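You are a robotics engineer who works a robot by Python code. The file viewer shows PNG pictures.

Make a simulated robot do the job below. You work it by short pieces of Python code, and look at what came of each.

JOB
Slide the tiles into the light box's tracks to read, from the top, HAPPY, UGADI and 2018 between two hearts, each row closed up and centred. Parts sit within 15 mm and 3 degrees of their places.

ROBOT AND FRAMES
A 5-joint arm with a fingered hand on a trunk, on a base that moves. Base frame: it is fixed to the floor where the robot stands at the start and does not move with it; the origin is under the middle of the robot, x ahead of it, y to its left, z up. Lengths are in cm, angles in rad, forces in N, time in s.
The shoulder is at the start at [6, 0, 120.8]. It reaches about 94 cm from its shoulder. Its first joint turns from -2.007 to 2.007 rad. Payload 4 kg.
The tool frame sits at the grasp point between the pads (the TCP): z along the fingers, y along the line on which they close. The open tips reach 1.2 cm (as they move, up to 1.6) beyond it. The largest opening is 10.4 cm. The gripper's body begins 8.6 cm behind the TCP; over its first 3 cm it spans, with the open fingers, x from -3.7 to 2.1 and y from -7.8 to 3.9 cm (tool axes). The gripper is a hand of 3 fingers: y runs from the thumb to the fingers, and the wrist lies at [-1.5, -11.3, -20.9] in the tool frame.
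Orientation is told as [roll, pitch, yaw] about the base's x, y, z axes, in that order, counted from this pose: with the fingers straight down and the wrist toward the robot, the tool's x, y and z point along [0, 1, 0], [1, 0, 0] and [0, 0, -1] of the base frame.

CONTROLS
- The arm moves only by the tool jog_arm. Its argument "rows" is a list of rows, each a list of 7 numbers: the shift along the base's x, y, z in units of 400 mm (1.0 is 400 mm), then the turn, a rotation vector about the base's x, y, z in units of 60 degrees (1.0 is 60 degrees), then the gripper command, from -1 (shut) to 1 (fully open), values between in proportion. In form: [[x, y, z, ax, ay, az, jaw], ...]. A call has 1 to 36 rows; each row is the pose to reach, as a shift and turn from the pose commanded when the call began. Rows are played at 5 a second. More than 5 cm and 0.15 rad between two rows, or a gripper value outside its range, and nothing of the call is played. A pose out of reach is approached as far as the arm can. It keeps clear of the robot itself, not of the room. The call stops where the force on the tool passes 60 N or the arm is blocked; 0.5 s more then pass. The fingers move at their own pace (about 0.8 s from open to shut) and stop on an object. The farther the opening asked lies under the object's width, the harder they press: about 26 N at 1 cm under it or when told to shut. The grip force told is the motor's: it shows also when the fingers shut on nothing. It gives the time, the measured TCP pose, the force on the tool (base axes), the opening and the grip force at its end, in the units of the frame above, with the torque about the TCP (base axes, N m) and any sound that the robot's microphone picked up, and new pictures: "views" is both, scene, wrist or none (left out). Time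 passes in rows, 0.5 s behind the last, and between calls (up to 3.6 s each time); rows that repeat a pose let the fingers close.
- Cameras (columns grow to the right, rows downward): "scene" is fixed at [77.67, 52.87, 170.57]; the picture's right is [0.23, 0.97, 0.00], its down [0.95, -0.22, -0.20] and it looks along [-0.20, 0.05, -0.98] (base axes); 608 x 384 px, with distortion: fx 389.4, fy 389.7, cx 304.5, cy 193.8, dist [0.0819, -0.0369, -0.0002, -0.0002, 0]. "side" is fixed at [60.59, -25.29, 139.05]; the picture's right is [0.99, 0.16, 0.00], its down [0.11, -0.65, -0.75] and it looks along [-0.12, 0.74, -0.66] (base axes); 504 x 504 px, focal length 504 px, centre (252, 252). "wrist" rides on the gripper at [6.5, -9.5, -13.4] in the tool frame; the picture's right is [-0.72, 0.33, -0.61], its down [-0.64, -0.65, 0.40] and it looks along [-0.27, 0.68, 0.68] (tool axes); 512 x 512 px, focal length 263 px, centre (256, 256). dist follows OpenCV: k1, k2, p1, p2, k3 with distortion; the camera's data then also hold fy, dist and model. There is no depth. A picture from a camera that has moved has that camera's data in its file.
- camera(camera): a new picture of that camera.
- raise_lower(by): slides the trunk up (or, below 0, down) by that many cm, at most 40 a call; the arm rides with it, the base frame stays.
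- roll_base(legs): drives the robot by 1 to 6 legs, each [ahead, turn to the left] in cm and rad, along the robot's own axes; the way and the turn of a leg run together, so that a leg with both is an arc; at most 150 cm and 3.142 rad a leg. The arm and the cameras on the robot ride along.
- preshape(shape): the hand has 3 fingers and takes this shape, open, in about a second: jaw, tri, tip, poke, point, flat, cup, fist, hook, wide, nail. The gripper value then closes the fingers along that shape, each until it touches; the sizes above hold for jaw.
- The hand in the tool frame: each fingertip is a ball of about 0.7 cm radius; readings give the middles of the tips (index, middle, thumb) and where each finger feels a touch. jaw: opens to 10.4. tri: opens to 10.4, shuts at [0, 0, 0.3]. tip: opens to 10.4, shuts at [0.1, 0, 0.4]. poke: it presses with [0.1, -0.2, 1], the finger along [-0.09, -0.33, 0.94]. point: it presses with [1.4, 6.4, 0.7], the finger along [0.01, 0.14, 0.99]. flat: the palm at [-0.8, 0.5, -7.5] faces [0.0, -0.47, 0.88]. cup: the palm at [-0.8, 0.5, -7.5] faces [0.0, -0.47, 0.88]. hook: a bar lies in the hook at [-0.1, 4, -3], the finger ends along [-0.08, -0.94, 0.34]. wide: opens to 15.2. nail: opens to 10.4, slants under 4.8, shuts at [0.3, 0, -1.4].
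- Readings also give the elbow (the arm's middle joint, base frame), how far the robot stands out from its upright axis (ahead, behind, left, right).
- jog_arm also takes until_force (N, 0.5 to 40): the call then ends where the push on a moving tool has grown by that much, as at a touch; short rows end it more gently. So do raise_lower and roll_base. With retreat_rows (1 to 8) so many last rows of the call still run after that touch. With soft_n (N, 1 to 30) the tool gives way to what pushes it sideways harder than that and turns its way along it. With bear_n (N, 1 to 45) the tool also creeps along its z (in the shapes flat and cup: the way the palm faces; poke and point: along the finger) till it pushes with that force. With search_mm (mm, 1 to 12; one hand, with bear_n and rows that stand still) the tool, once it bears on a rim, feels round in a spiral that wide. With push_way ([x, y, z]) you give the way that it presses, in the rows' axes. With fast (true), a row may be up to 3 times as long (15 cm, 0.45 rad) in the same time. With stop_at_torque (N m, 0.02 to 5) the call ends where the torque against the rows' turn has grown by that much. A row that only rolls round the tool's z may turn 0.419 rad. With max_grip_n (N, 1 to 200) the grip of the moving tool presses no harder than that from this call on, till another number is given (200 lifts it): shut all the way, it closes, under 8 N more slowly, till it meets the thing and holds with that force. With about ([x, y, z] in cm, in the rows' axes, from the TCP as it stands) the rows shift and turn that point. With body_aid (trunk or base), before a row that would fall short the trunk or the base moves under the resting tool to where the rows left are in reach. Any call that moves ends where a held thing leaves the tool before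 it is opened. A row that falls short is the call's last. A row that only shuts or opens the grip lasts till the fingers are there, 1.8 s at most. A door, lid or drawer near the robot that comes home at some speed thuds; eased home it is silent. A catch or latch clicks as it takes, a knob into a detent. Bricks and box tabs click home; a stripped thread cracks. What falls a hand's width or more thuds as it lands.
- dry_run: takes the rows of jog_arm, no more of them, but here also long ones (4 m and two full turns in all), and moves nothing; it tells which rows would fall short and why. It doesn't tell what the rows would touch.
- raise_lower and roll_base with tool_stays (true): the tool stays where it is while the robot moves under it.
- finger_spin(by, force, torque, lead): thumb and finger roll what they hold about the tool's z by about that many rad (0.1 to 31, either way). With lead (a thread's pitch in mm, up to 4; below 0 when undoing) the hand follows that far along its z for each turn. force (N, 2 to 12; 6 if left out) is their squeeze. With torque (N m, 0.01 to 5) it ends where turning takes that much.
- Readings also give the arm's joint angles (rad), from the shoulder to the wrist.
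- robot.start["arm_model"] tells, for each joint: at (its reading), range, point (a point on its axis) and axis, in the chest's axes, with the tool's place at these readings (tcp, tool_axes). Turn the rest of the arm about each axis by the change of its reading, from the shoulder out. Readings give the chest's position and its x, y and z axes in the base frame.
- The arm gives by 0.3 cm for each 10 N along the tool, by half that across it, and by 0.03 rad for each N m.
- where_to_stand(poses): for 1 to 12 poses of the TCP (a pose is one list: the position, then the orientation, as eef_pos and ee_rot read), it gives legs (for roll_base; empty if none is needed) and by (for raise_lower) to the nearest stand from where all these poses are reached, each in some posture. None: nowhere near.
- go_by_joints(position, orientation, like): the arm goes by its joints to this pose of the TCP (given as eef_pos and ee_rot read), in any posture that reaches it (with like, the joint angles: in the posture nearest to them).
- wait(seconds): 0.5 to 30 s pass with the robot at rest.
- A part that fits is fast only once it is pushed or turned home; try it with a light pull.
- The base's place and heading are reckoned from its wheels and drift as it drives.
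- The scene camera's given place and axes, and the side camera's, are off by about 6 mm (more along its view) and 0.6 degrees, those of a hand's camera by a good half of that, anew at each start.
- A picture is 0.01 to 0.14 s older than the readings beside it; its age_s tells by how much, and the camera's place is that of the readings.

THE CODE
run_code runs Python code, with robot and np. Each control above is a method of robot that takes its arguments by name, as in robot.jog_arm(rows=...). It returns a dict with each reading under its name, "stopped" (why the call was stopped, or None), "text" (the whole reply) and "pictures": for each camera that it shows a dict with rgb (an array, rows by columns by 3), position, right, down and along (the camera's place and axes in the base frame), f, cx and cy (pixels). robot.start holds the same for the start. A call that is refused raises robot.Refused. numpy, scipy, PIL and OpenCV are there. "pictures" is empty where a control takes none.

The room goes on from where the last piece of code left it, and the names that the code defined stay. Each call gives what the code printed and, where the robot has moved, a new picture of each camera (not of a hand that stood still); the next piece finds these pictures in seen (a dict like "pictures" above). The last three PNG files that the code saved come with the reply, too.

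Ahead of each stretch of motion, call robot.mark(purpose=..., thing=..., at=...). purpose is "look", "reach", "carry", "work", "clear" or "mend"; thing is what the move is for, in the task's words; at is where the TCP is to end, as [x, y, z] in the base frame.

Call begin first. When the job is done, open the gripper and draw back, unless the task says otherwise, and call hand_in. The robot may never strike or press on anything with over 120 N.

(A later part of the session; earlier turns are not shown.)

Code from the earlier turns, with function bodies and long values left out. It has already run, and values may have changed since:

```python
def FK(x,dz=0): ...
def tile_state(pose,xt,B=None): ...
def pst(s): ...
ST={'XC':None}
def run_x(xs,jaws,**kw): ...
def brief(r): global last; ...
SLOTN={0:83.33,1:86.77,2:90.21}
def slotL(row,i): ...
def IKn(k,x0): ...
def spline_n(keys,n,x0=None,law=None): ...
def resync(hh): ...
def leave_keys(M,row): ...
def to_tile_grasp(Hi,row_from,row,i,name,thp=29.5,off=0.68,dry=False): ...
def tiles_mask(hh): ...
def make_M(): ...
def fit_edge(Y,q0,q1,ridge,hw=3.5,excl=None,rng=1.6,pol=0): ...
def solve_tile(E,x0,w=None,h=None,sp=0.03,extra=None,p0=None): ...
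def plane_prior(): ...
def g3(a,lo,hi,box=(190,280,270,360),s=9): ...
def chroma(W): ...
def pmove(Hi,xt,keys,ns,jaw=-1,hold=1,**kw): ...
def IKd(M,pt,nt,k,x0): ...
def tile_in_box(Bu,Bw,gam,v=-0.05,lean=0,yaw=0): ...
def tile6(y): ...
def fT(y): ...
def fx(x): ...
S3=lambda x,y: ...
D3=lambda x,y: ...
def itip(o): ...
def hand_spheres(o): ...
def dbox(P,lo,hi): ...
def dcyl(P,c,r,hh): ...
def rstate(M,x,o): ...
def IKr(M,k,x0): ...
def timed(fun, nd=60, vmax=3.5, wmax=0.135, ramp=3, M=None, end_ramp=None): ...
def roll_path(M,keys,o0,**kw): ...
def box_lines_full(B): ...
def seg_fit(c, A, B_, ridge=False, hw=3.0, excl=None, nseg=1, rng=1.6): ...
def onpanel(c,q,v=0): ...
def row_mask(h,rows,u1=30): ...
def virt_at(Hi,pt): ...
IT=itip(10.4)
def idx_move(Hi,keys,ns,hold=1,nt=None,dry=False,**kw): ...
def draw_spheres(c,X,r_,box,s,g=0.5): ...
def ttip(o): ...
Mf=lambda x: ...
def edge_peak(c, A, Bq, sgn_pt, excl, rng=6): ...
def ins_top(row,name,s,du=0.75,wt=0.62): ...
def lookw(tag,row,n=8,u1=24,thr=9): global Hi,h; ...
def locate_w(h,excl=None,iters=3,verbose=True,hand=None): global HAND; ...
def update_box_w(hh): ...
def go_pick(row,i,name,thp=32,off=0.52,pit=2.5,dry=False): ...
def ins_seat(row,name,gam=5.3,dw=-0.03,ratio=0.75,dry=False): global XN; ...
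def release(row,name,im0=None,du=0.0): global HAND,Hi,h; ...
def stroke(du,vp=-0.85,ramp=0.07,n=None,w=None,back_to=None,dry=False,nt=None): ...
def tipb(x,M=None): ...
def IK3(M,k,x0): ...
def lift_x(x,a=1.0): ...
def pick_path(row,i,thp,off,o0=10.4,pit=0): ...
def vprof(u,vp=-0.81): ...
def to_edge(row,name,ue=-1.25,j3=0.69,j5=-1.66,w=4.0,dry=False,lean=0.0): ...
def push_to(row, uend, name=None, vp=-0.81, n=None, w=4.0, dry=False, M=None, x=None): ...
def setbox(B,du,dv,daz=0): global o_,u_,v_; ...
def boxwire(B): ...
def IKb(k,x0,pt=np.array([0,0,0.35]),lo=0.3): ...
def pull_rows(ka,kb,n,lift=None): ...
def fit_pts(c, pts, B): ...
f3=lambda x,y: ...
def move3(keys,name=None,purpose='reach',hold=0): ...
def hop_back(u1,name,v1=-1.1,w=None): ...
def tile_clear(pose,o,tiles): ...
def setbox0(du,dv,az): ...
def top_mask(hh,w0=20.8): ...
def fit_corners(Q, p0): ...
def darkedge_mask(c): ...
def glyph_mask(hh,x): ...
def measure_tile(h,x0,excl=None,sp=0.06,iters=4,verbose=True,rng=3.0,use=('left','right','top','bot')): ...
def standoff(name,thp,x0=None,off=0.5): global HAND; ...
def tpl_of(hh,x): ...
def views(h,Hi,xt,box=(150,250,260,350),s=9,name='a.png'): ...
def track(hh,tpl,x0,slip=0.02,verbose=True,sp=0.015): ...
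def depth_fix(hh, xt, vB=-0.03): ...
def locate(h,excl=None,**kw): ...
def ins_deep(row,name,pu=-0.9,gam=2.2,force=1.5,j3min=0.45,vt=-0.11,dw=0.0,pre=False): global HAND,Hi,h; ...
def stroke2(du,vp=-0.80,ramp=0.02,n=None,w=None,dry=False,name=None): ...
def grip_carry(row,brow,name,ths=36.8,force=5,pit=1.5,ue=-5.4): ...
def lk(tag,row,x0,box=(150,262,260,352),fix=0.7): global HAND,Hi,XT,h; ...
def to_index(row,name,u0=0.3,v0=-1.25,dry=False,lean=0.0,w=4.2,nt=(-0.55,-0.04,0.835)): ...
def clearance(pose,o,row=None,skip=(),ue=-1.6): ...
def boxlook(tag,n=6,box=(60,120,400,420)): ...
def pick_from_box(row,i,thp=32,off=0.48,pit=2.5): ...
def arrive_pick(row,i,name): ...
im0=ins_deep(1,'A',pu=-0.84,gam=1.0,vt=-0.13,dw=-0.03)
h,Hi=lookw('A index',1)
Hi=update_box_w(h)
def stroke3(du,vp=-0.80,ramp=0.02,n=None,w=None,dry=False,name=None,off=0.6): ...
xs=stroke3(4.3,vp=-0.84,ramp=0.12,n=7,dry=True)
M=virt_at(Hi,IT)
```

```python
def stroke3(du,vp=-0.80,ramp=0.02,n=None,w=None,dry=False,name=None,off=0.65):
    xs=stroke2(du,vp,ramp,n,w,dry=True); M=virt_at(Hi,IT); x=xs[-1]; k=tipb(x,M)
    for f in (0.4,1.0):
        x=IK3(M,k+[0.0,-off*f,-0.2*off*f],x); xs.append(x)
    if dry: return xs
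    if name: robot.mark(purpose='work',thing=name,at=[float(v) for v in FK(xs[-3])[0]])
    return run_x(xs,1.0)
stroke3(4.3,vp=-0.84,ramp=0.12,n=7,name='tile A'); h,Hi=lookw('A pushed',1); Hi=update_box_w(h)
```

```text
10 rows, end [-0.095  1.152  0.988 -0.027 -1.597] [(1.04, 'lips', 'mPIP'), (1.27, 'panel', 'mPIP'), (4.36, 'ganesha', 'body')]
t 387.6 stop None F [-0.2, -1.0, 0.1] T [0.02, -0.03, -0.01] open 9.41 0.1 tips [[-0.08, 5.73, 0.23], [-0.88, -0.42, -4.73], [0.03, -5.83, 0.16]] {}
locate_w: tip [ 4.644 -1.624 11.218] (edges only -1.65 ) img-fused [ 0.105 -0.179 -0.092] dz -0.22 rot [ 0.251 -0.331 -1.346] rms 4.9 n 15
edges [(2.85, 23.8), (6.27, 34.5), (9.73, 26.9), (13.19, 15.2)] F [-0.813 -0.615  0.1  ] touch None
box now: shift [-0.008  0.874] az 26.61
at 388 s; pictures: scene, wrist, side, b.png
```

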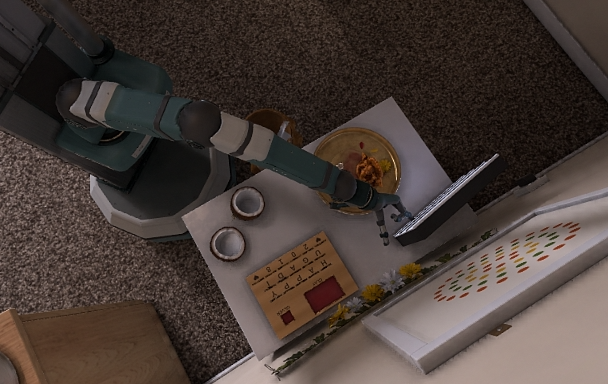

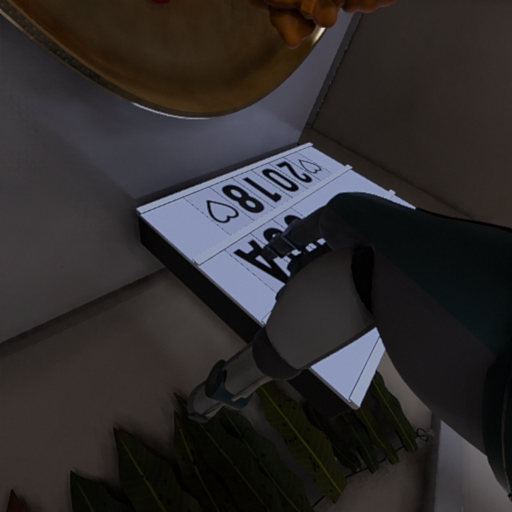

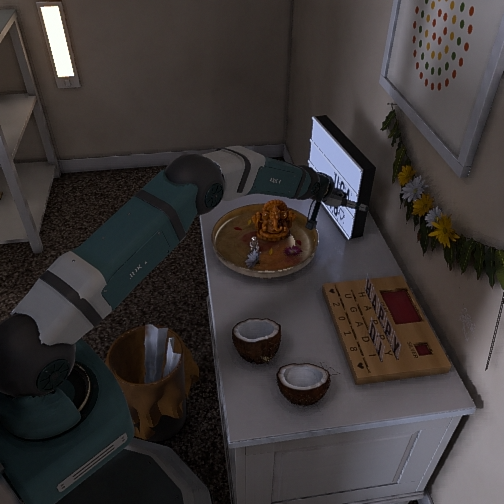

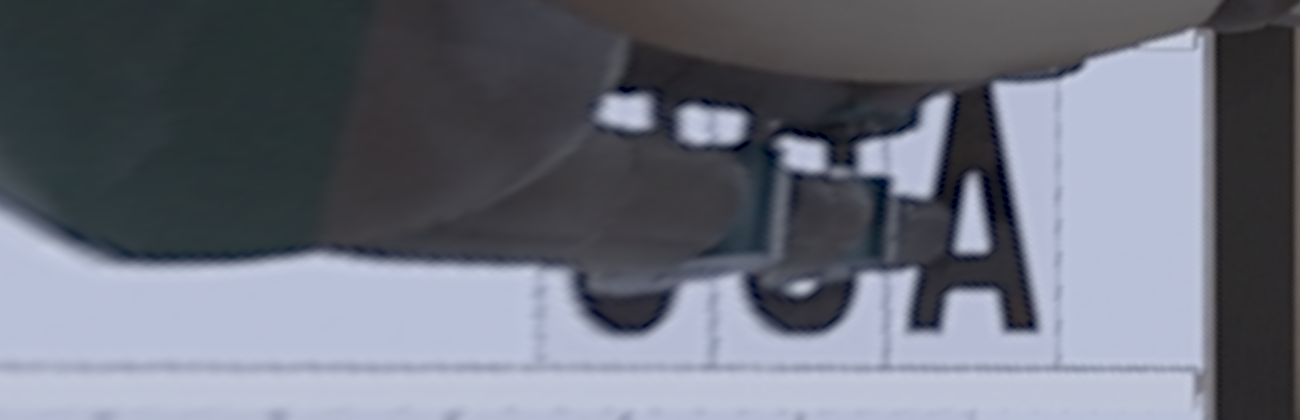

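```python
def pick_path(row,i,thp,off,o0=10.4,pit=0):
    dlt=ST['d']; N=SLOTN[row]; L=slotL(row,i)-1.70+off; g=np.array([N,L,57.35,thp,pit])-dlt[:5]; x=np.array([0.3,1.3,0.9,0.1,0.8]); out=[]
    for k in (g+[0.3*(92-N)*0.25,3.5,4.8,-3,0],g+[0,0.15,2.9,0,0],g+[0,0.04,1.4,0,0],g): x=IKn(k,x); out.append(rstate(FK,x,1.6))
    k0=rstate(FK,ST['XC'],o0); kh=out[0]; w0=k0[2]
    mid=np.array([k0[0]*0.55+kh[0]*0.45,-4.5+(kh[1]+11)*0.3,max(w0+0.0,13.0)*0.55+0.45*kh[2]+0.6,k0[3]*.5+kh[3]*.5,k0[4]*.42+kh[4]*.58,2.5])
    keys=[k0+[-0.5,-0.7,0.5 if w0<8 else 0.1,0.5,3.0,0],np.array([k0[0]-3.5,-3.4,w0+3.2 if w0<8 else w0+0.3,k0[3]*.8+kh[3]*.2,k0[4]+24,8.0]),mid]+out
    return roll_path(FK,keys,o0,vmax=3.0,ramp=2,end_ramp=7)
xs,os_=go_pick(1,3,'tile D',thp=32,off=0.48,pit=2.5,dry=True)
for x,o in zip(xs,os_): print(x,round(o,1),rstate(FK,x,o)[:3],clearance(FK(x),o)[:2])
```

```text
26 rows; least clearance [(1.89, 'panel', 'itip'), (2.29, 'panel', 'itip'), (2.53, 'panel', 'itip')] first [-0.322 -0.516  0.072]
[-0.099  1.118  1.028  0.01  -1.564] 10.4 [ 4.3   -2.165 11.41 ] [(1.32, 'panel', 'itip'), (2.28, 'lips', 'mPIP')]
[-0.092  1.084  1.089 -0.008 -1.464] 10.1 [ 3.452 -2.742 11.501] [(1.89, 'panel', 'itip'), (2.78, 'lips', 'mPIP')]
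[-0.087  1.064  1.129 -0.02  -1.326] 9.1 [ 2.407 -3.139 11.562] [(2.29, 'panel', 'itip'), (3.06, 'lips', 'mPIP')]
[-0.08   1.049  1.158 -0.027 -1.191] 8.1 [ 1.244 -3.383 11.629] [(2.53, 'panel', 'itip'), (3.14, 'lips', 'mPIP')]
[-0.068  1.03   1.191 -0.035 -1.059] 7.2 [-0.188 -3.545 11.754] [(2.7, 'panel', 'itip'), (3.22, 'lips', 'mPIP')]
[-0.054  1.01   1.223 -0.04  -0.928] 6.3 [-1.773 -3.667 11.93 ] [(3.19, 'panel', 'itip'), (3.59, 'lips', 'mPIP')]
[-0.037  0.989  1.253 -0.043 -0.799] 5.4 [-3.495 -3.759 12.141] [(4.24, 'panel', 'itip'), (4.34, 'lips', 'mPIP')]
[-0.017  0.968  1.283 -0.046 -0.672] 4.5 [-5.339 -3.834 12.366] [(5.43, 'lips', 'iDIP'), (5.58, 'panel', 'iDIP')]
[ 0.005  0.946  1.314 -0.05  -0.547] 3.7 [-7.286 -3.908 12.582] [(6.81, 'lips', 'iPIP'), (6.81, 'panel', 'iPIP')]
[ 0.03   0.923  1.349 -0.056 -0.424] 3.0 [-9.314 -4.001 12.759] [(6.25, 'btiles', 'ttip'), (7.89, 'leaves', 'mPIP')]
[ 0.057  0.9    1.388 -0.065 -0.302] 2.6 [-11.399  -4.137  12.861] [(5.23, 'btiles', 'ttip'), (7.27, 'flower', 'mPIP')]
[ 0.085  0.875  1.434 -0.079 -0.182] 2.4 [-13.502  -4.359  12.866] [(4.17, 'btiles', 'ttip'), (7.09, 'leaves', 'mPIP')]
[ 0.113  0.849  1.484 -0.094 -0.062] 2.2 [-15.6    -4.724  12.836] [(3.47, 'btiles', 'ttip'), (6.98, 'leaves', 'mPIP')]
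[ 0.142  0.823  1.537 -0.11   0.058] 2.1 [-17.711  -5.212  12.776] [(3.33, 'btiles', 'ttip'), (7.04, 'leaves', 'mPIP')]
[ 0.171  0.797  1.591 -0.128  0.177] 2.0 [-19.862  -5.806  12.686] [(3.33, 'btiles', 'ttip'), (7.26, 'leaves', 'mPIP')]
[ 0.202  0.771  1.648 -0.148  0.294] 1.9 [-22.084  -6.495  12.559] [(3.31, 'btiles', 'ttip'), (7.63, 'leaves', 'mPIP')]
[ 0.235  0.745  1.707 -0.171  0.41 ] 1.8 [-24.419  -7.27   12.388] [(3.26, 'btiles', 'ttip'), (8.13, 'leaves', 'mPIP')]
[ 0.271  0.72   1.768 -0.197  0.523] 1.7 [-26.933  -8.13   12.155] [(3.16, 'btiles', 'ttip'), (8.26, 'board', 'ttip')]
[ 0.312  0.697  1.831 -0.229  0.629] 1.6 [-29.725  -9.07   11.834] [(2.96, 'btiles', 'ttip'), (8.06, 'board', 'ttip')]
[ 0.352  0.681  1.884 -0.264  0.708] 1.6 [-32.374  -9.895  11.458] [(2.68, 'btiles', 'ttip'), (7.78, 'board', 'ttip')]
[ 0.385  0.68   1.928 -0.316  0.752] 1.6 [-34.549 -10.519  10.87 ] [(2.11, 'btiles', 'ttip'), (7.21, 'board', 'ttip')]
[ 0.409  0.697  1.957 -0.379  0.776] 1.6 [-36.062 -10.949   9.838] [(1.07, 'btiles', 'ttip'), (6.17, 'board', 'ttip')]
[ 0.413  0.731  1.954 -0.411  0.778] 1.6 [-36.314 -11.003   8.437] [(-0.33, 'btiles', 'ttip'), (4.77, 'board', 'ttip')]
[ 0.413  0.757  1.947 -0.43   0.778] 1.6 [-36.357 -11.01    7.401] [(-0.78, 'btiles', 'ttip'), (3.73, 'board', 'ttip')]
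[ 0.414  0.772  1.943 -0.442  0.778] 1.6 [-36.373 -11.013   6.782] [(-0.78, 'btiles', 'ttip'), (3.11, 'board', 'ttip')]
[ 0.414  0.778  1.941 -0.445  0.778] 1.6 [-36.375 -11.013   6.576] [(-0.89, 'btiles', 'mPIP'), (2.91, 'board', 'ttip')]
at 388 s; pictures: none, as the robot has not moved
```

```python
hp=go_pick(1,3,'tile D',thp=32,off=0.45,pit=2.5)
```

```text
26 rows; least clearance [(1.89, 'panel', 'itip'), (2.29, 'panel', 'itip'), (2.53, 'panel', 'itip')] first [-0.322 -0.516  0.072]
t 393.9 stop None F [-0.8, 0.0, 0.7] T [0.0, -0.01, -0.01] open 1.45 0.1 tips [[0.13, 1.54, 0.46], [-0.85, -0.32, -4.69], [-0.04, -1.59, 0.26]] {}
  measured-planned [ 0.072 -0.072 -0.013 -0.384  0.135  0.302]
  pinch [ 86.76   20.55   57.293  32.018   2.725 -21.337]
at 394 s; pictures: scene, wrist, side, a.png
```

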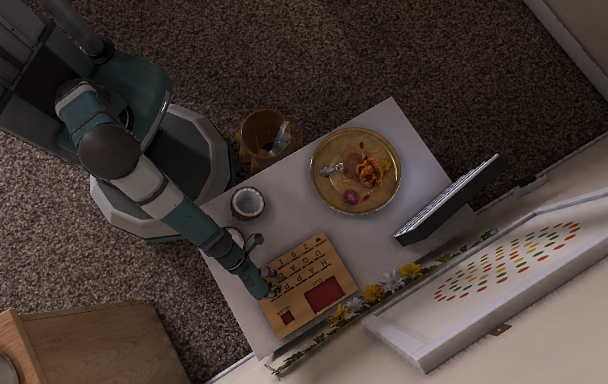

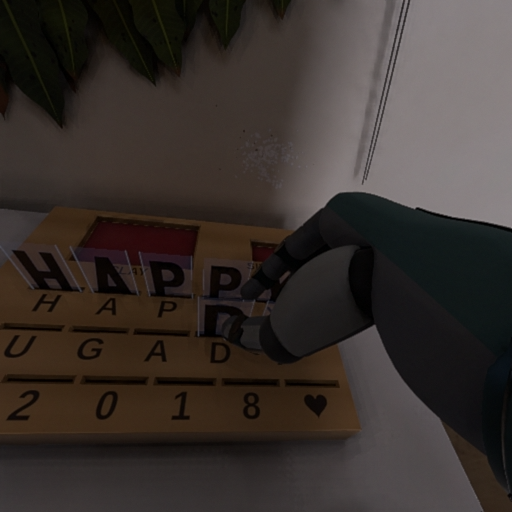

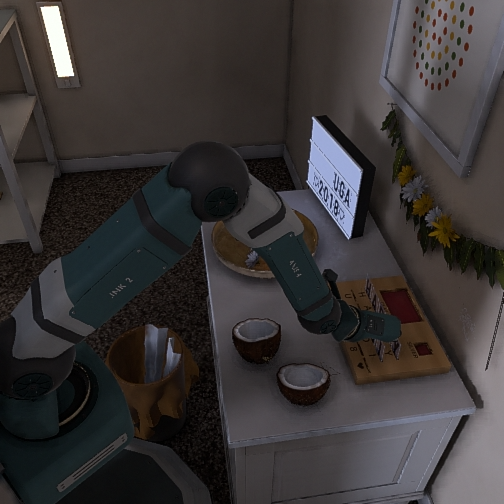

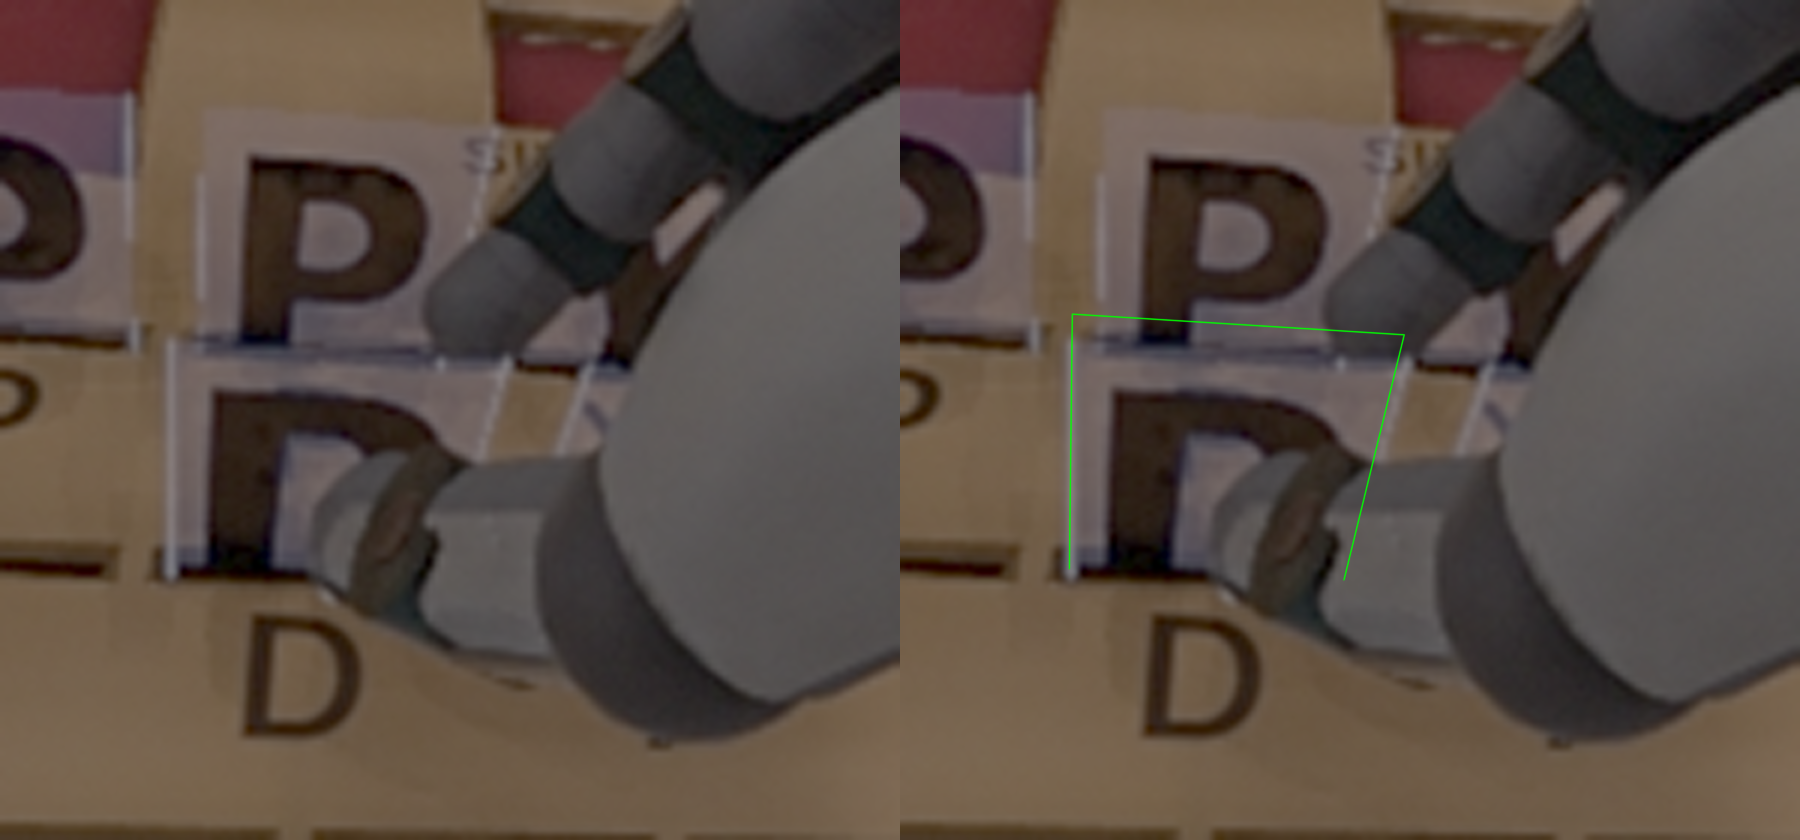

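```python
if grip_carry(1,1,'tile D'):
    hs,Hi,XT,TPL=standoff('D',32,off=0.46)
```

```text
20 rows; clearance [(1.79, 'flower', 'body'), (1.81, 'flower', 'iMCP')]
t 396.0 stop None F [0.6, -0.8, -1.3] T [-0.03, 0.01, 0.0] open 0.01 4.8 tips [[0.1, 0.57, 0.4], [-0.89, -0.34, -5.34], [0.03, -0.71, 0.28]] {'mean force': [0.06, 0.09, -0.11], 'touch': [[0.01, -0.08, 0.29], None, [0.1, -0.15, 0.52]]}
t 400.4 stop None F [0.1, -0.2, 0.3] T [0.0, 0.01, -0.02] open 0.01 5.5 tips [[0.15, 0.36, 0.43], [-0.9, -0.15, -5.61], [0.03, -0.71, 0.28]] {'touch': [[0.1, -0.07, 0.42], None, [0.08, -0.06, 0.39]]}
locate: rms 5.4 pinch in box [-5.388 -1.012 13.952] img-fused [-0.001 -0.118  0.027] rot [ 0.063 -0.108 -0.233]
  measured-planned [ 0.087 -0.105  0.036 -0.302 -0.347 -0.02 ]
box now: shift [-0.013  0.815] az 26.84
tile: ypr [13.515 -4.195 -9.694] grip [0.472 1.227 0.033] prior 0.004 chi2 0.7 sd [0.358 0.151] 0.038 edge sd {'left': 0.16, 'right': 0.09, 'top': 0.1, 'bot': 0.09}
pinch [ -5.336  -0.876  13.768  36.927   1.251 -13.098]
  T [-2.474 -0.938 15.199]  B [-2.007 -0.89   8.575]  BR [-5.42 -0.83  8.34]  TR [-5.88 -0.87 14.96]  P [-5.328 -0.875 13.768]  gamma 4.02  yaw 1.05  pitch 0.48
at 400 s; pictures: scene, wrist, side, a.png
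```

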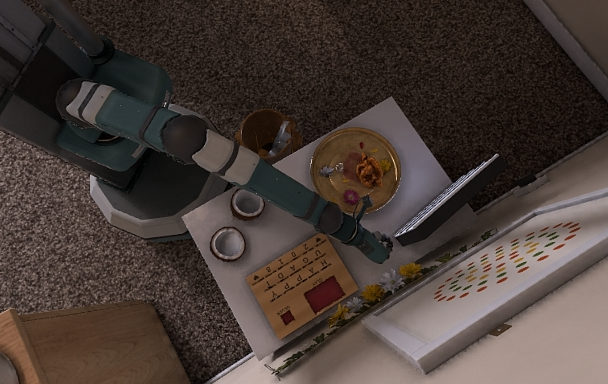

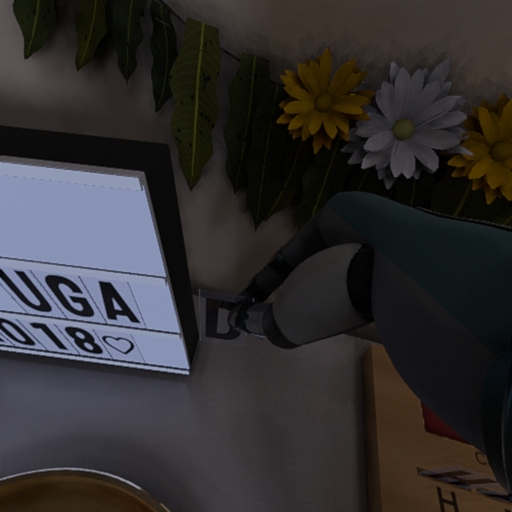

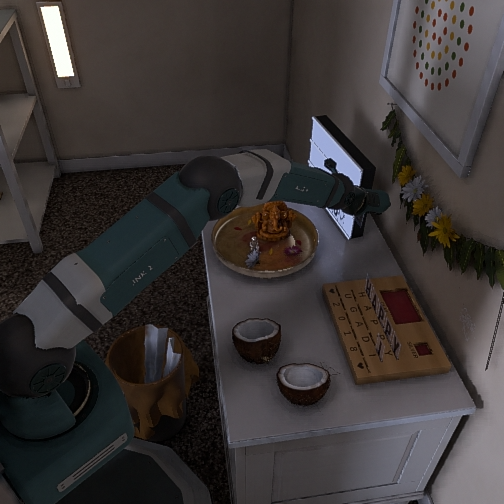

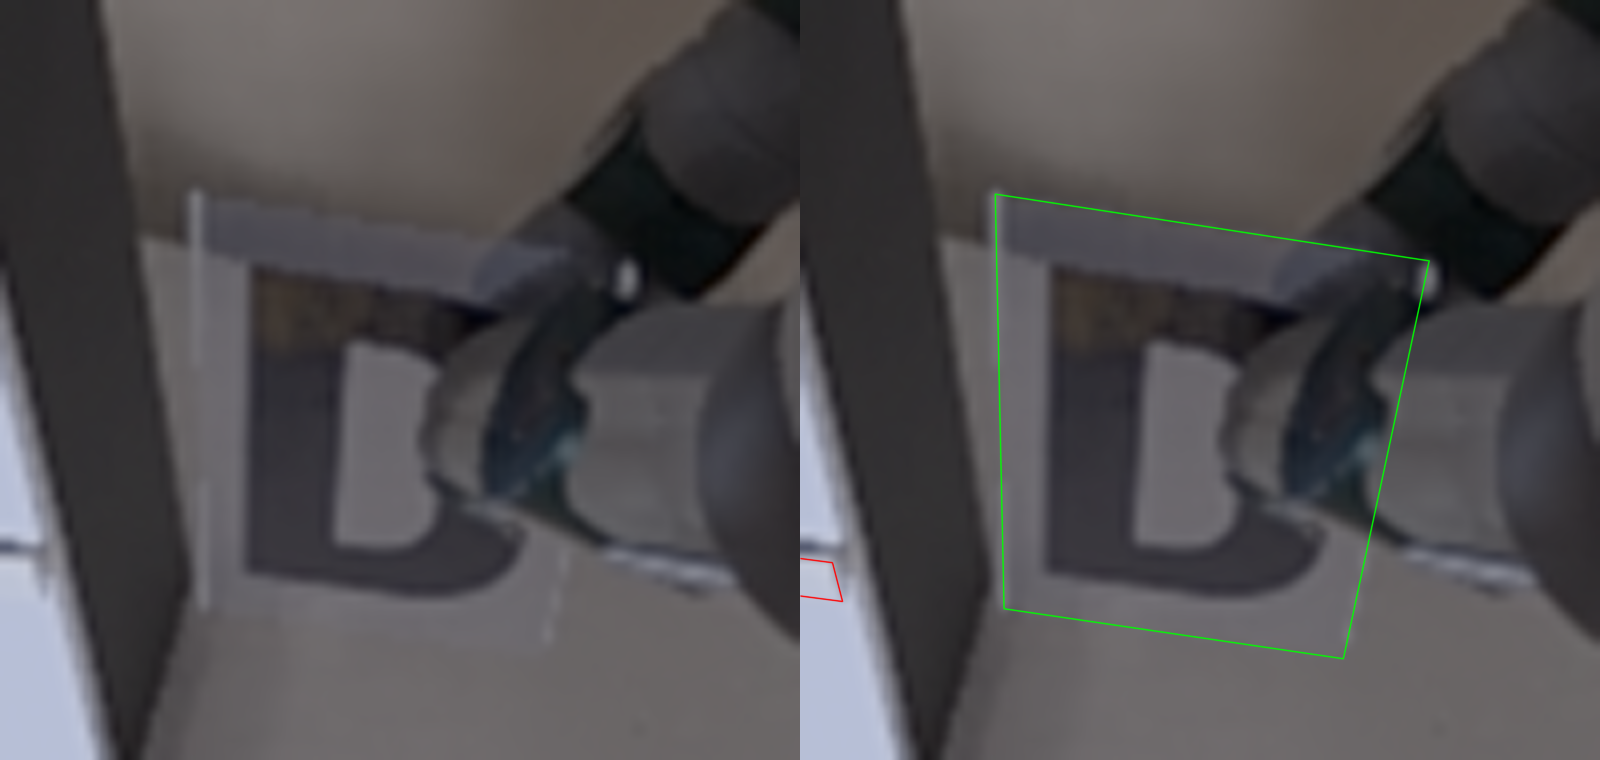

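```python
s=ins_seat(1,'D',dw=0.05)
```

```text
natural yaw 1.1 pitch 0.0, press to B.v 0.03 hand [ 38.074   0.568 -13.065] j3 0.9144946025315087
t 402.5 stop None F [-0.7, 1.2, -0.3] T [-0.01, 0.03, 0.01] open 0.01 5.1 tips [[0.15, 0.36, 0.43], [-0.9, -0.15, -5.61], [0.03, -0.71, 0.28]] {'touch': [[-0.01, -0.03, 0.23], None, [0.07, -0.13, 0.48]]}
planned:
  T [-0.283  0.03  14.482]  B [0.33 0.03 7.87]  BR [-3.07  0.09  7.55]  TR [-3.69  0.09 14.17]  P [-3.105  0.084 12.987]  gamma 5.3  yaw 1.05  pitch 0.1
locate: rms 6.4 pinch in box [-3.117  0.048 13.287] img-fused [ 0.017 -0.1    0.081] rot [ 0.061 -0.081 -0.03 ]
track: ypr [15.468 -4.83  -9.108] grip [0.459 1.232 0.036] n 94 / 163 rms px 0.19 [('left', 1, [-0.3, -0.1]), ('right', 0, [0.1, 0.2]), ('top', 0, [0.0, 0.1]), ('top', 5, [-0.2, -0.2]), ('bot', 0, [-0.1, 0.2]), ('bot', 5, [0.3, -0.0])]
  deflection 0.13, ray shift for flush -0.07
  T [-0.261  0.006  7.498]  B [ 0.39 -0.02  0.89]  P [-3.082  0.161  5.982]  gamma 5.63  yaw 3.09  pitch 0.08
  natural:
  T [-0.259  0.101  7.472]  B [0.343 0.112 0.859]  P [-3.084  0.158  5.982]  gamma 5.2  yaw 1.07  pitch 0.19
  wb0 0.852 natural 0.828 F [ 1.387 -0.083 -0.3  ] hand [ 38.002   0.682 -13.078]
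at 403 s; pictures: scene, wrist, side, a.png
```

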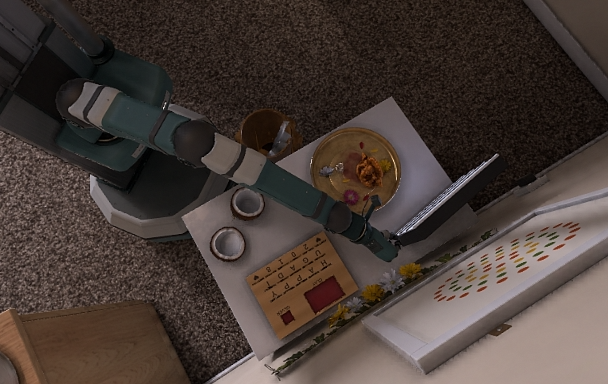

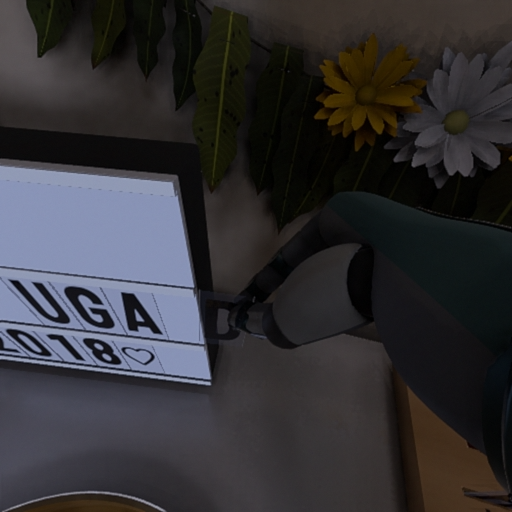

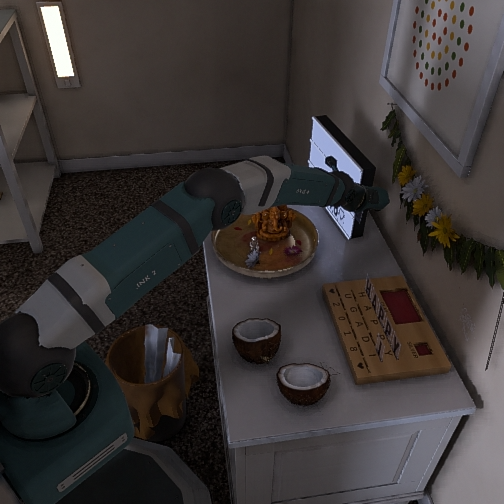

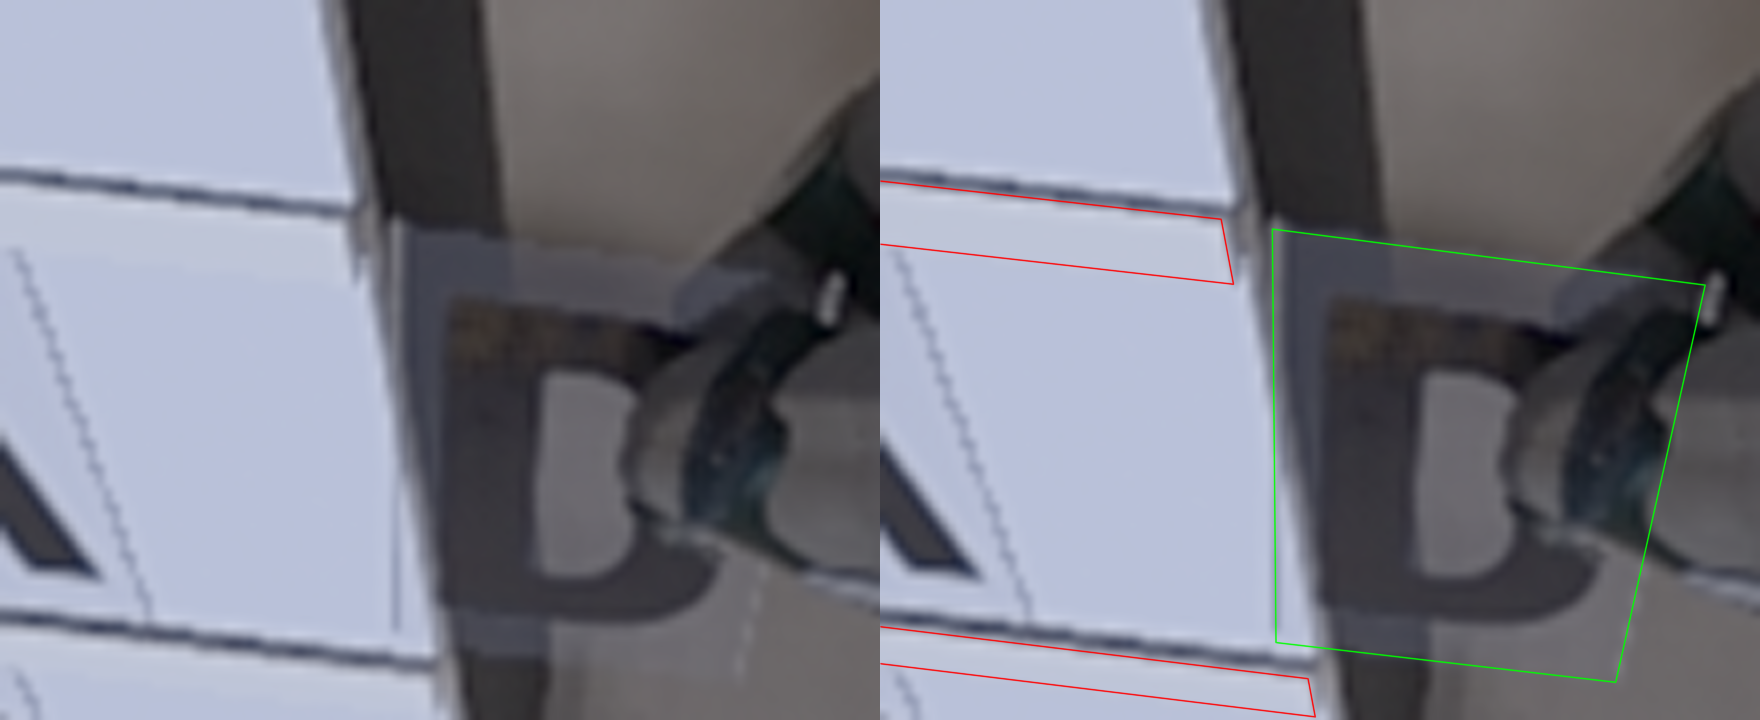

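```python
s=ins_top(1,'D',s,wt=0.62)
```

```text
t 403.8 stop None F [0.2, 0.2, 0.2] T [-0.01, -0.01, -0.01] open 0.01 5.4 tips [[0.15, 0.36, 0.43], [-0.96, -0.17, -5.74], [0.03, -0.71, 0.28]] {'touch': [[0.07, -0.01, 0.26], None, [0.13, -0.08, 0.38]]}
planned P: [ -2.332   0.158  12.955  38.002   0.682 -12.616]
locate: rms 6.6 pinch in box [-2.382 -0.019 13.045] img-fused [-0.    -0.099  0.072] rot [ 0.067 -0.099  0.008]
track: ypr [13.294 -4.114 -9.104] grip [0.465 1.224 0.034] n 121 / 163 rms px 0.20 [('left', 1, [0.1, 0.2]), ('right', 0, [0.2, 0.2]), ('top', 0, [-0.1, -0.1]), ('top', 5, [-0.1, -0.2]), ('bot', 0, [0.0, 0.2]), ('bot', 5, [0.5, -0.0])]
  deflection -0.02, ray shift for flush -0.18
  T [0.471 0.047 7.21 ]  B [1.143 0.051 0.605]  P [-2.344  0.117  5.694]  gamma 5.81  yaw 1.34  pitch 0.18
  natural:
  T [0.48  0.035 7.183]  B [1.082 0.036 0.571]  P [-2.344  0.116  5.694]  gamma 5.2  yaw 1.57  pitch 0.15
  wb0 0.488 natural 0.472 F [0.088 0.269 0.2  ] hand [ 37.99    0.646 -12.567]
at 404 s; pictures: scene, wrist, side, a.png
```

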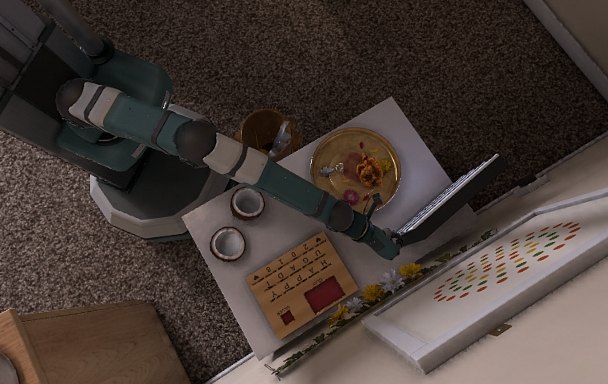

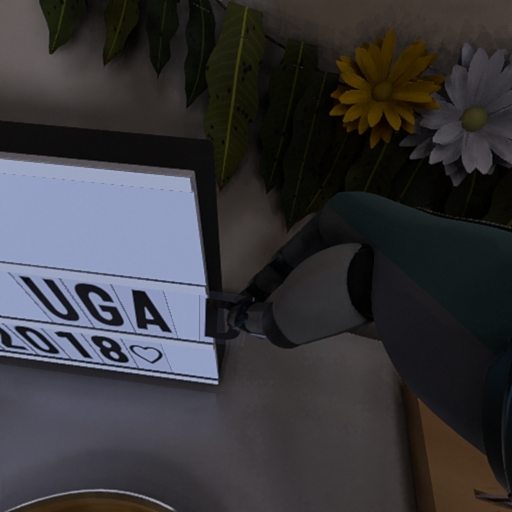

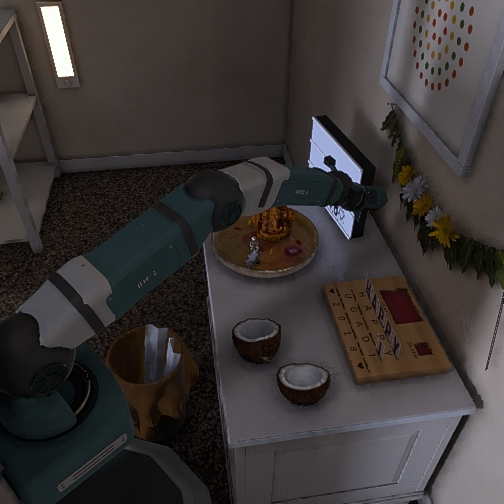

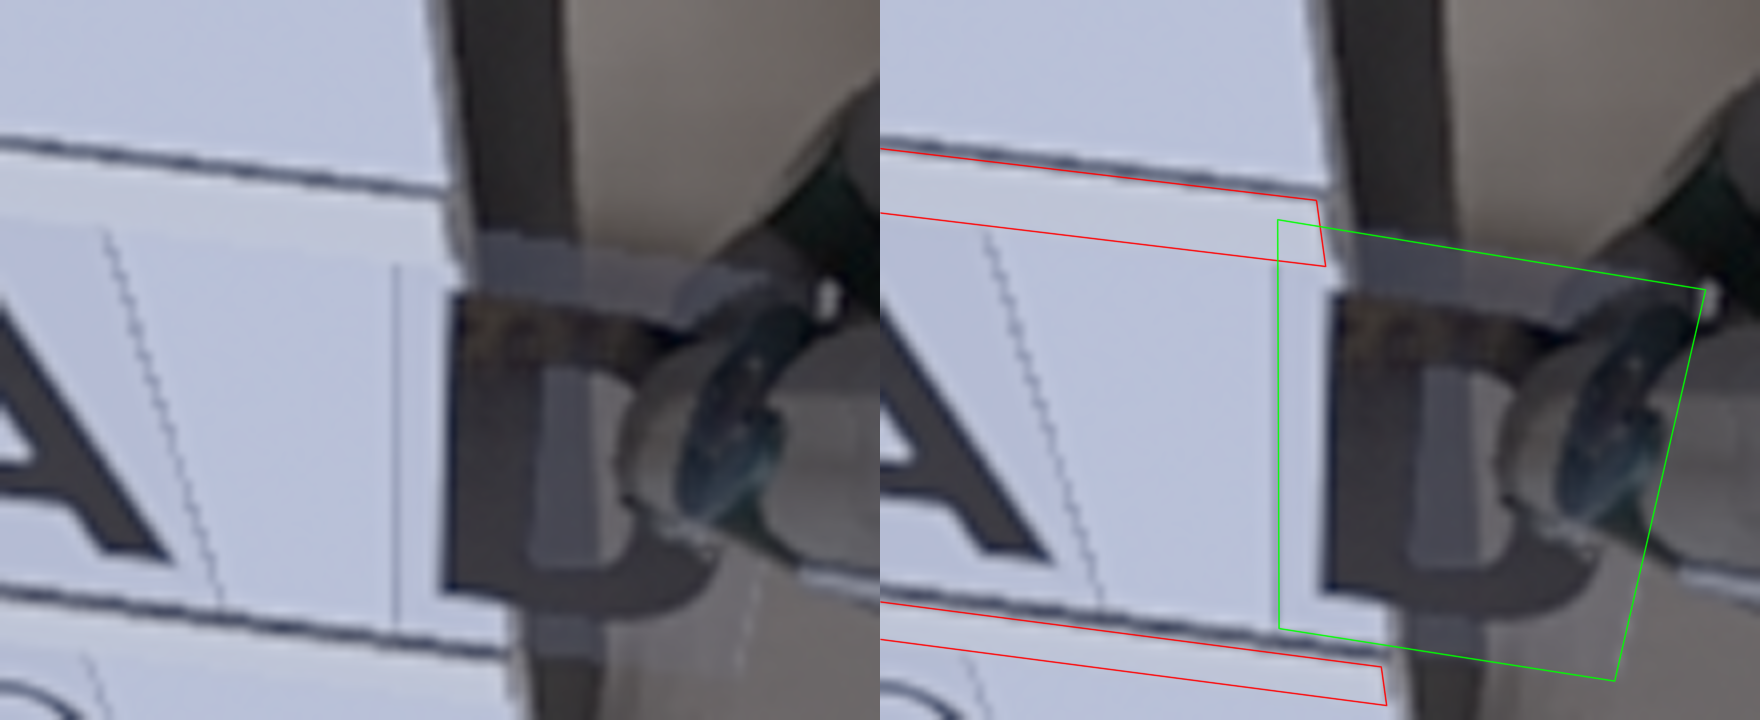

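```python
p_,R_,t_=depth_fix(h,XT); Hi=(Hi[0]+0.8*(p_-Hi[0]),R_); pst(tile_state(Hi,XT))
im0=ins_deep(1,'D',pu=-0.84,gam=1.0,vt=-0.12,dw=-0.03,pre=True)
```

```text
T [ 0.441 -0.018 14.497]  B [ 1.113 -0.014  7.891]  BR [-2.29  0.07  7.54]  TR [-2.96  0.06 14.15]  P [-2.375  0.052 12.98 ]  gamma 5.81  yaw 1.34  pitch 0.18
pitch 0.6460199158340465 -> 0.6460199158340465 raise 0.048809784680257096
t 405.5 stop None F [-0.6, 0.0, 0.3] T [0.02, -0.02, -0.01] open 0.01 0.9 tips [[0.18, 0.45, 0.5], [-0.92, -0.39, -5.03], [0.03, -0.71, 0.28]] {'touch': [[0.08, -0.05, 0.42], None, [0.12, -0.14, 0.38]]}
planned P: [-0.84  -0.12  13.209 33.79   0.646 -8.711]
locate: rms 6.6 pinch in box [-0.867 -0.114 13.263] img-fused [ 0.069 -0.086  0.101] rot [ 0.054 -0.063 -0.047]
P [-0.854  0.019  5.909 33.918  0.891 -8.72 ] index [-0.803  0.419 13.053] F [ 0.271 -0.535  0.3  ]
at 405 s; pictures: scene, wrist, side, b.png
```

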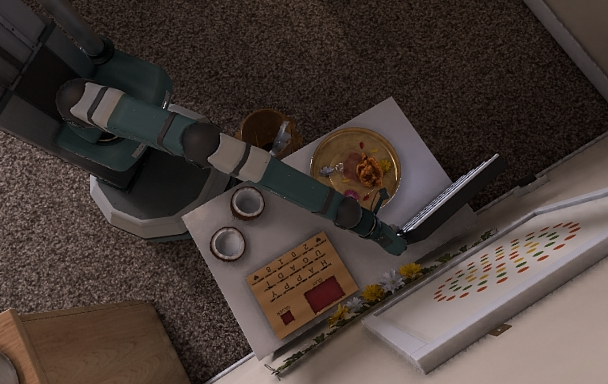

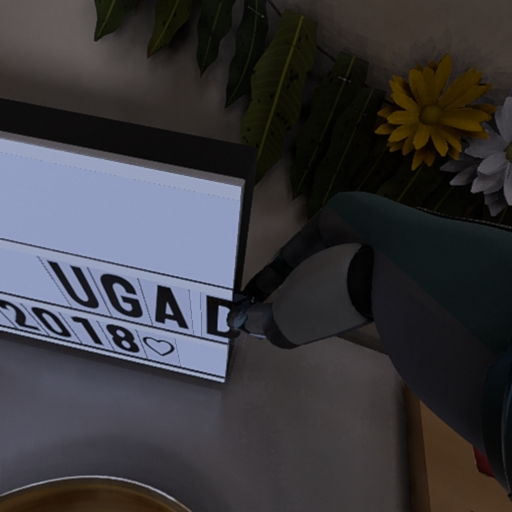

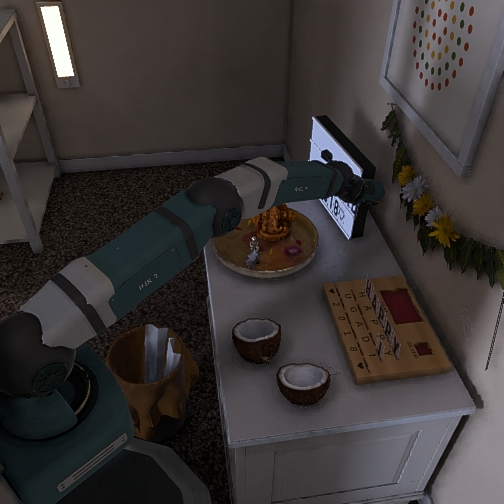

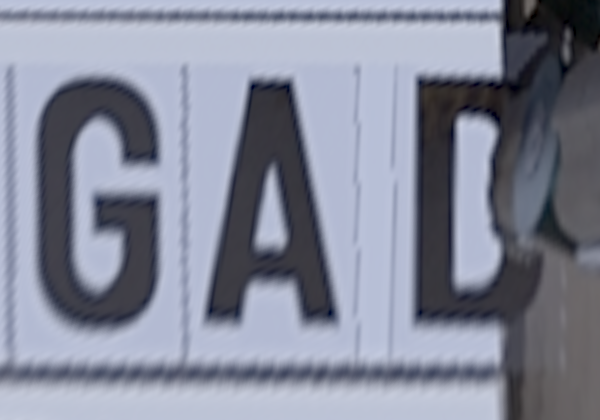

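```python
release(1,'tile D',im0,du=0.0)
```

```text
t 406.7 stop None F [-0.5, 0.6, -0.3] T [0.03, 0.03, 0.02] open 0.83 0.0 tips [[0.09, 1.18, 0.38], [-0.85, -0.44, -4.7], [-0.07, -1.2, 0.24]] {'mean force': [-0.06, -0.04, -0.06]}
locate: rms 6.7 pinch in box [-0.851 -0.102 13.233] img-fused [ 0.077 -0.058  0.088] rot [ 0.047 -0.053 -0.031]
[-0.834 -0.001 13.039 33.888  0.844 -8.701]
at 407 s; pictures: scene, wrist, side, b.png
```

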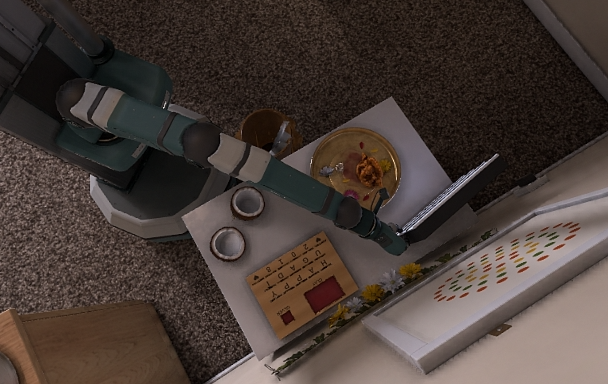

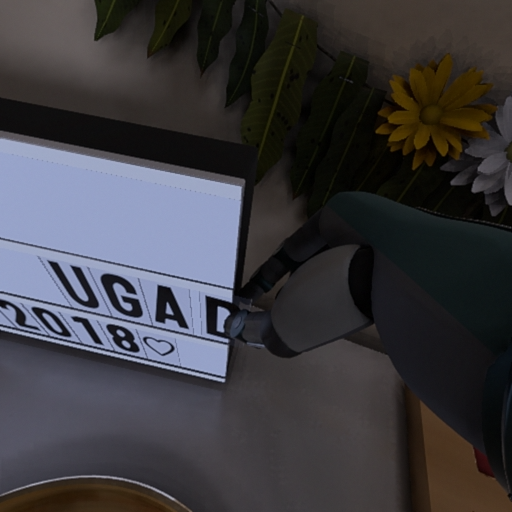

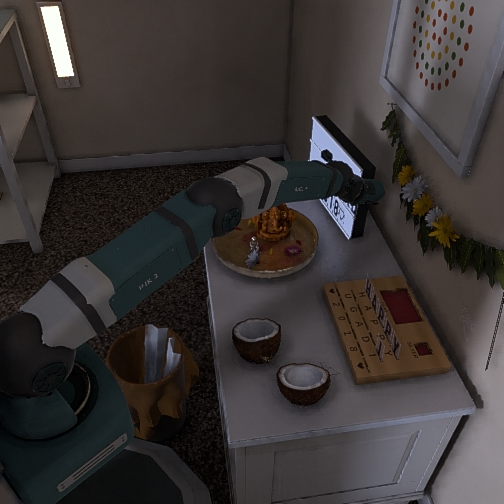

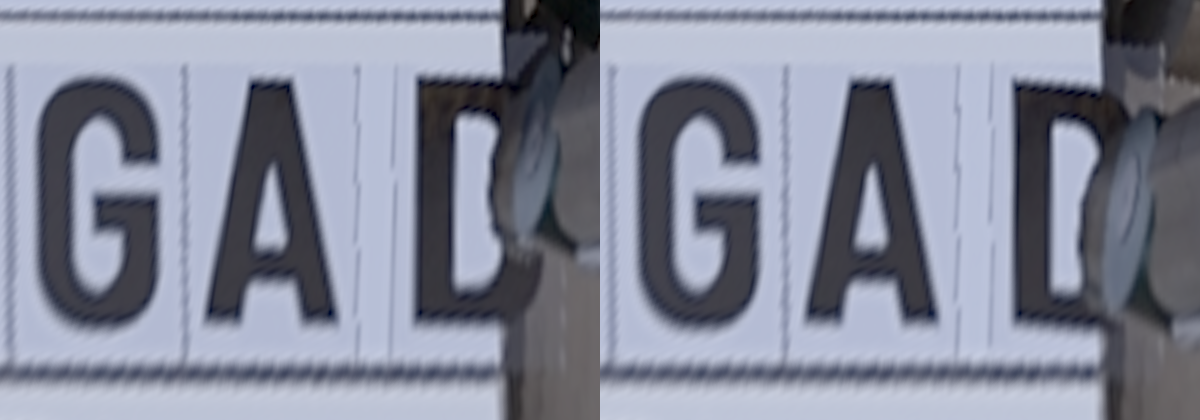

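```python
to_index(1,'tile D',u0=0.2,v0=-1.25,lean=0); h,Hi=lookw('D index',1); Hi=update_box_w(h); print(tipb(ST['XC'],virt_at(Hi,IT)), last['fingertips'])
```

```text
21 rows [0.42, 0.79, 0.92, 0.96, 0.94, 0.94, 1.04, 1.2, 1.33, 1.34, 1.26, 1.17, 1.1, 1.09, 1.1, 1.07, 0.88, 0.63, 0.42, 0.31, 0.27] other (2.24, 'flower', 'body') end [-0.055  1.103  0.962  0.233 -1.616]
t 411.3 stop None F [0.6, 0.5, 0.7] T [0.0, 0.01, -0.02] open 9.62 0.0 tips [[-0.03, 5.7, 0.35], [-0.85, -0.44, -4.7], [0.04, -5.95, 0.21]] {}
locate_w: tip [ 0.394 -1.349 11.393] (edges only -1.4 ) img-fused [ 0.08   0.09  -0.073] dz -0.18 rot [ 0.204 -0.333 -0.251] rms 5.0 n 15
edges [(2.13, 20.1), (2.81, 21.5), (6.25, 27.3), (9.71, 21.3), (13.17, 13.5)] F [0.175 0.761 0.7  ] touch None
box now: shift [-0.016  0.76 ] az 26.54
[ 0.394 -1.349 11.393] [[-0.03, 5.7, 0.35], [-0.85, -0.44, -4.7], [0.04, -5.95, 0.21]]
at 412 s; pictures: scene, wrist, side, b.png
```

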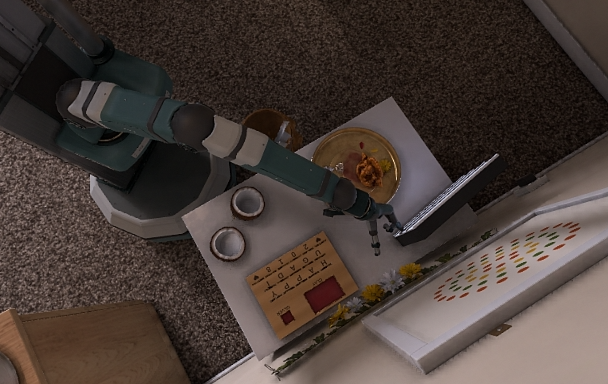

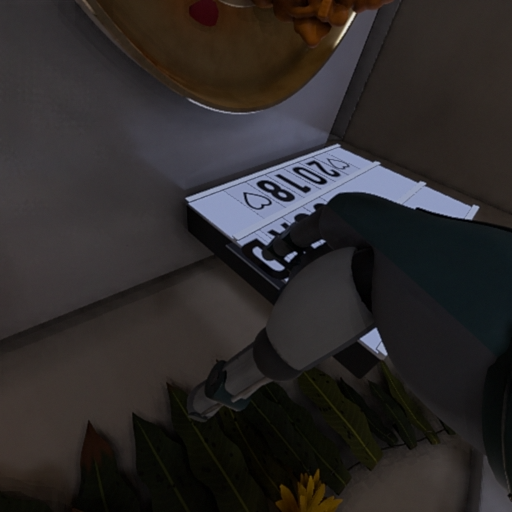

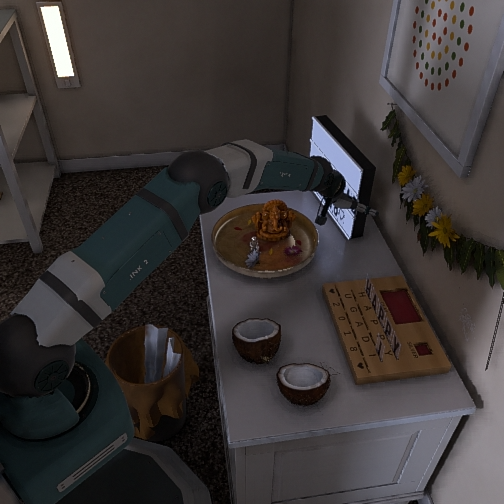

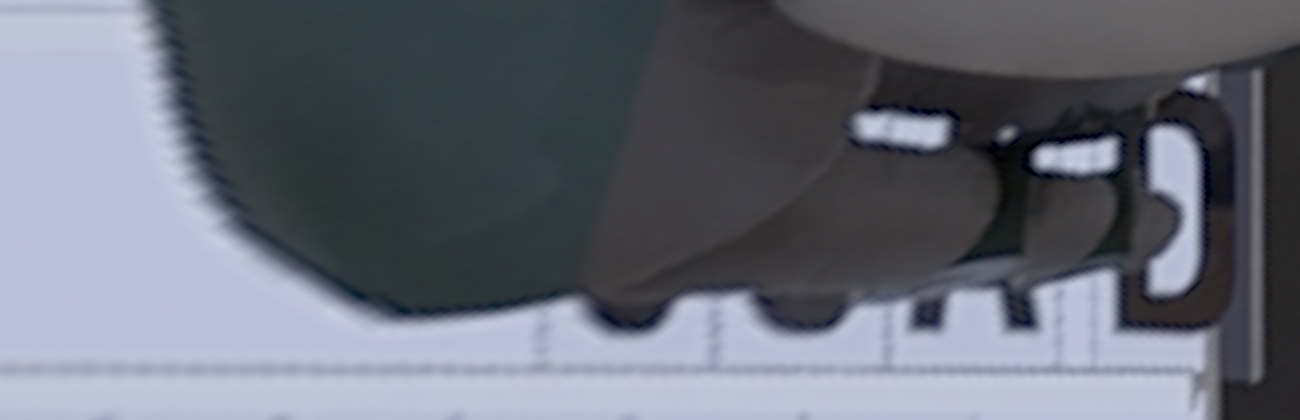

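```python
stroke3(4.2,vp=-0.86,ramp=0.11,n=7,name='tile D'); h,Hi=lookw('D pushed',1); Hi=update_box_w(h)
```

```text
10 rows, end [-0.093  1.158  0.962  0.01  -1.616] [(1.05, 'lips', 'mPIP'), (1.28, 'panel', 'mPIP'), (4.56, 'ganesha', 'body')]
t 415.0 stop None F [0.0, -0.1, 0.1] T [-0.01, -0.01, -0.01] open 9.13 0.0 tips [[-0.02, 5.89, 0.19], [-0.85, -0.44, -4.7], [0.04, -5.95, 0.21]] {}
locate_w: tip [ 4.527 -1.557 11.26 ] (edges only -1.58 ) img-fused [ 0.061 -0.193 -0.066] dz -0.19 rot [ 0.277 -0.32  -1.095] rms 4.8 n 15
edges [(2.69, 18.2), (6.13, 33.8), (9.59, 28.2), (13.09, 20.7), (16.55, 12.6)] F [-0.089 -0.045  0.1  ] touch None
box now: shift [0.026 1.032] az 27.09
at 416 s; pictures: scene, wrist, side, b.png
```

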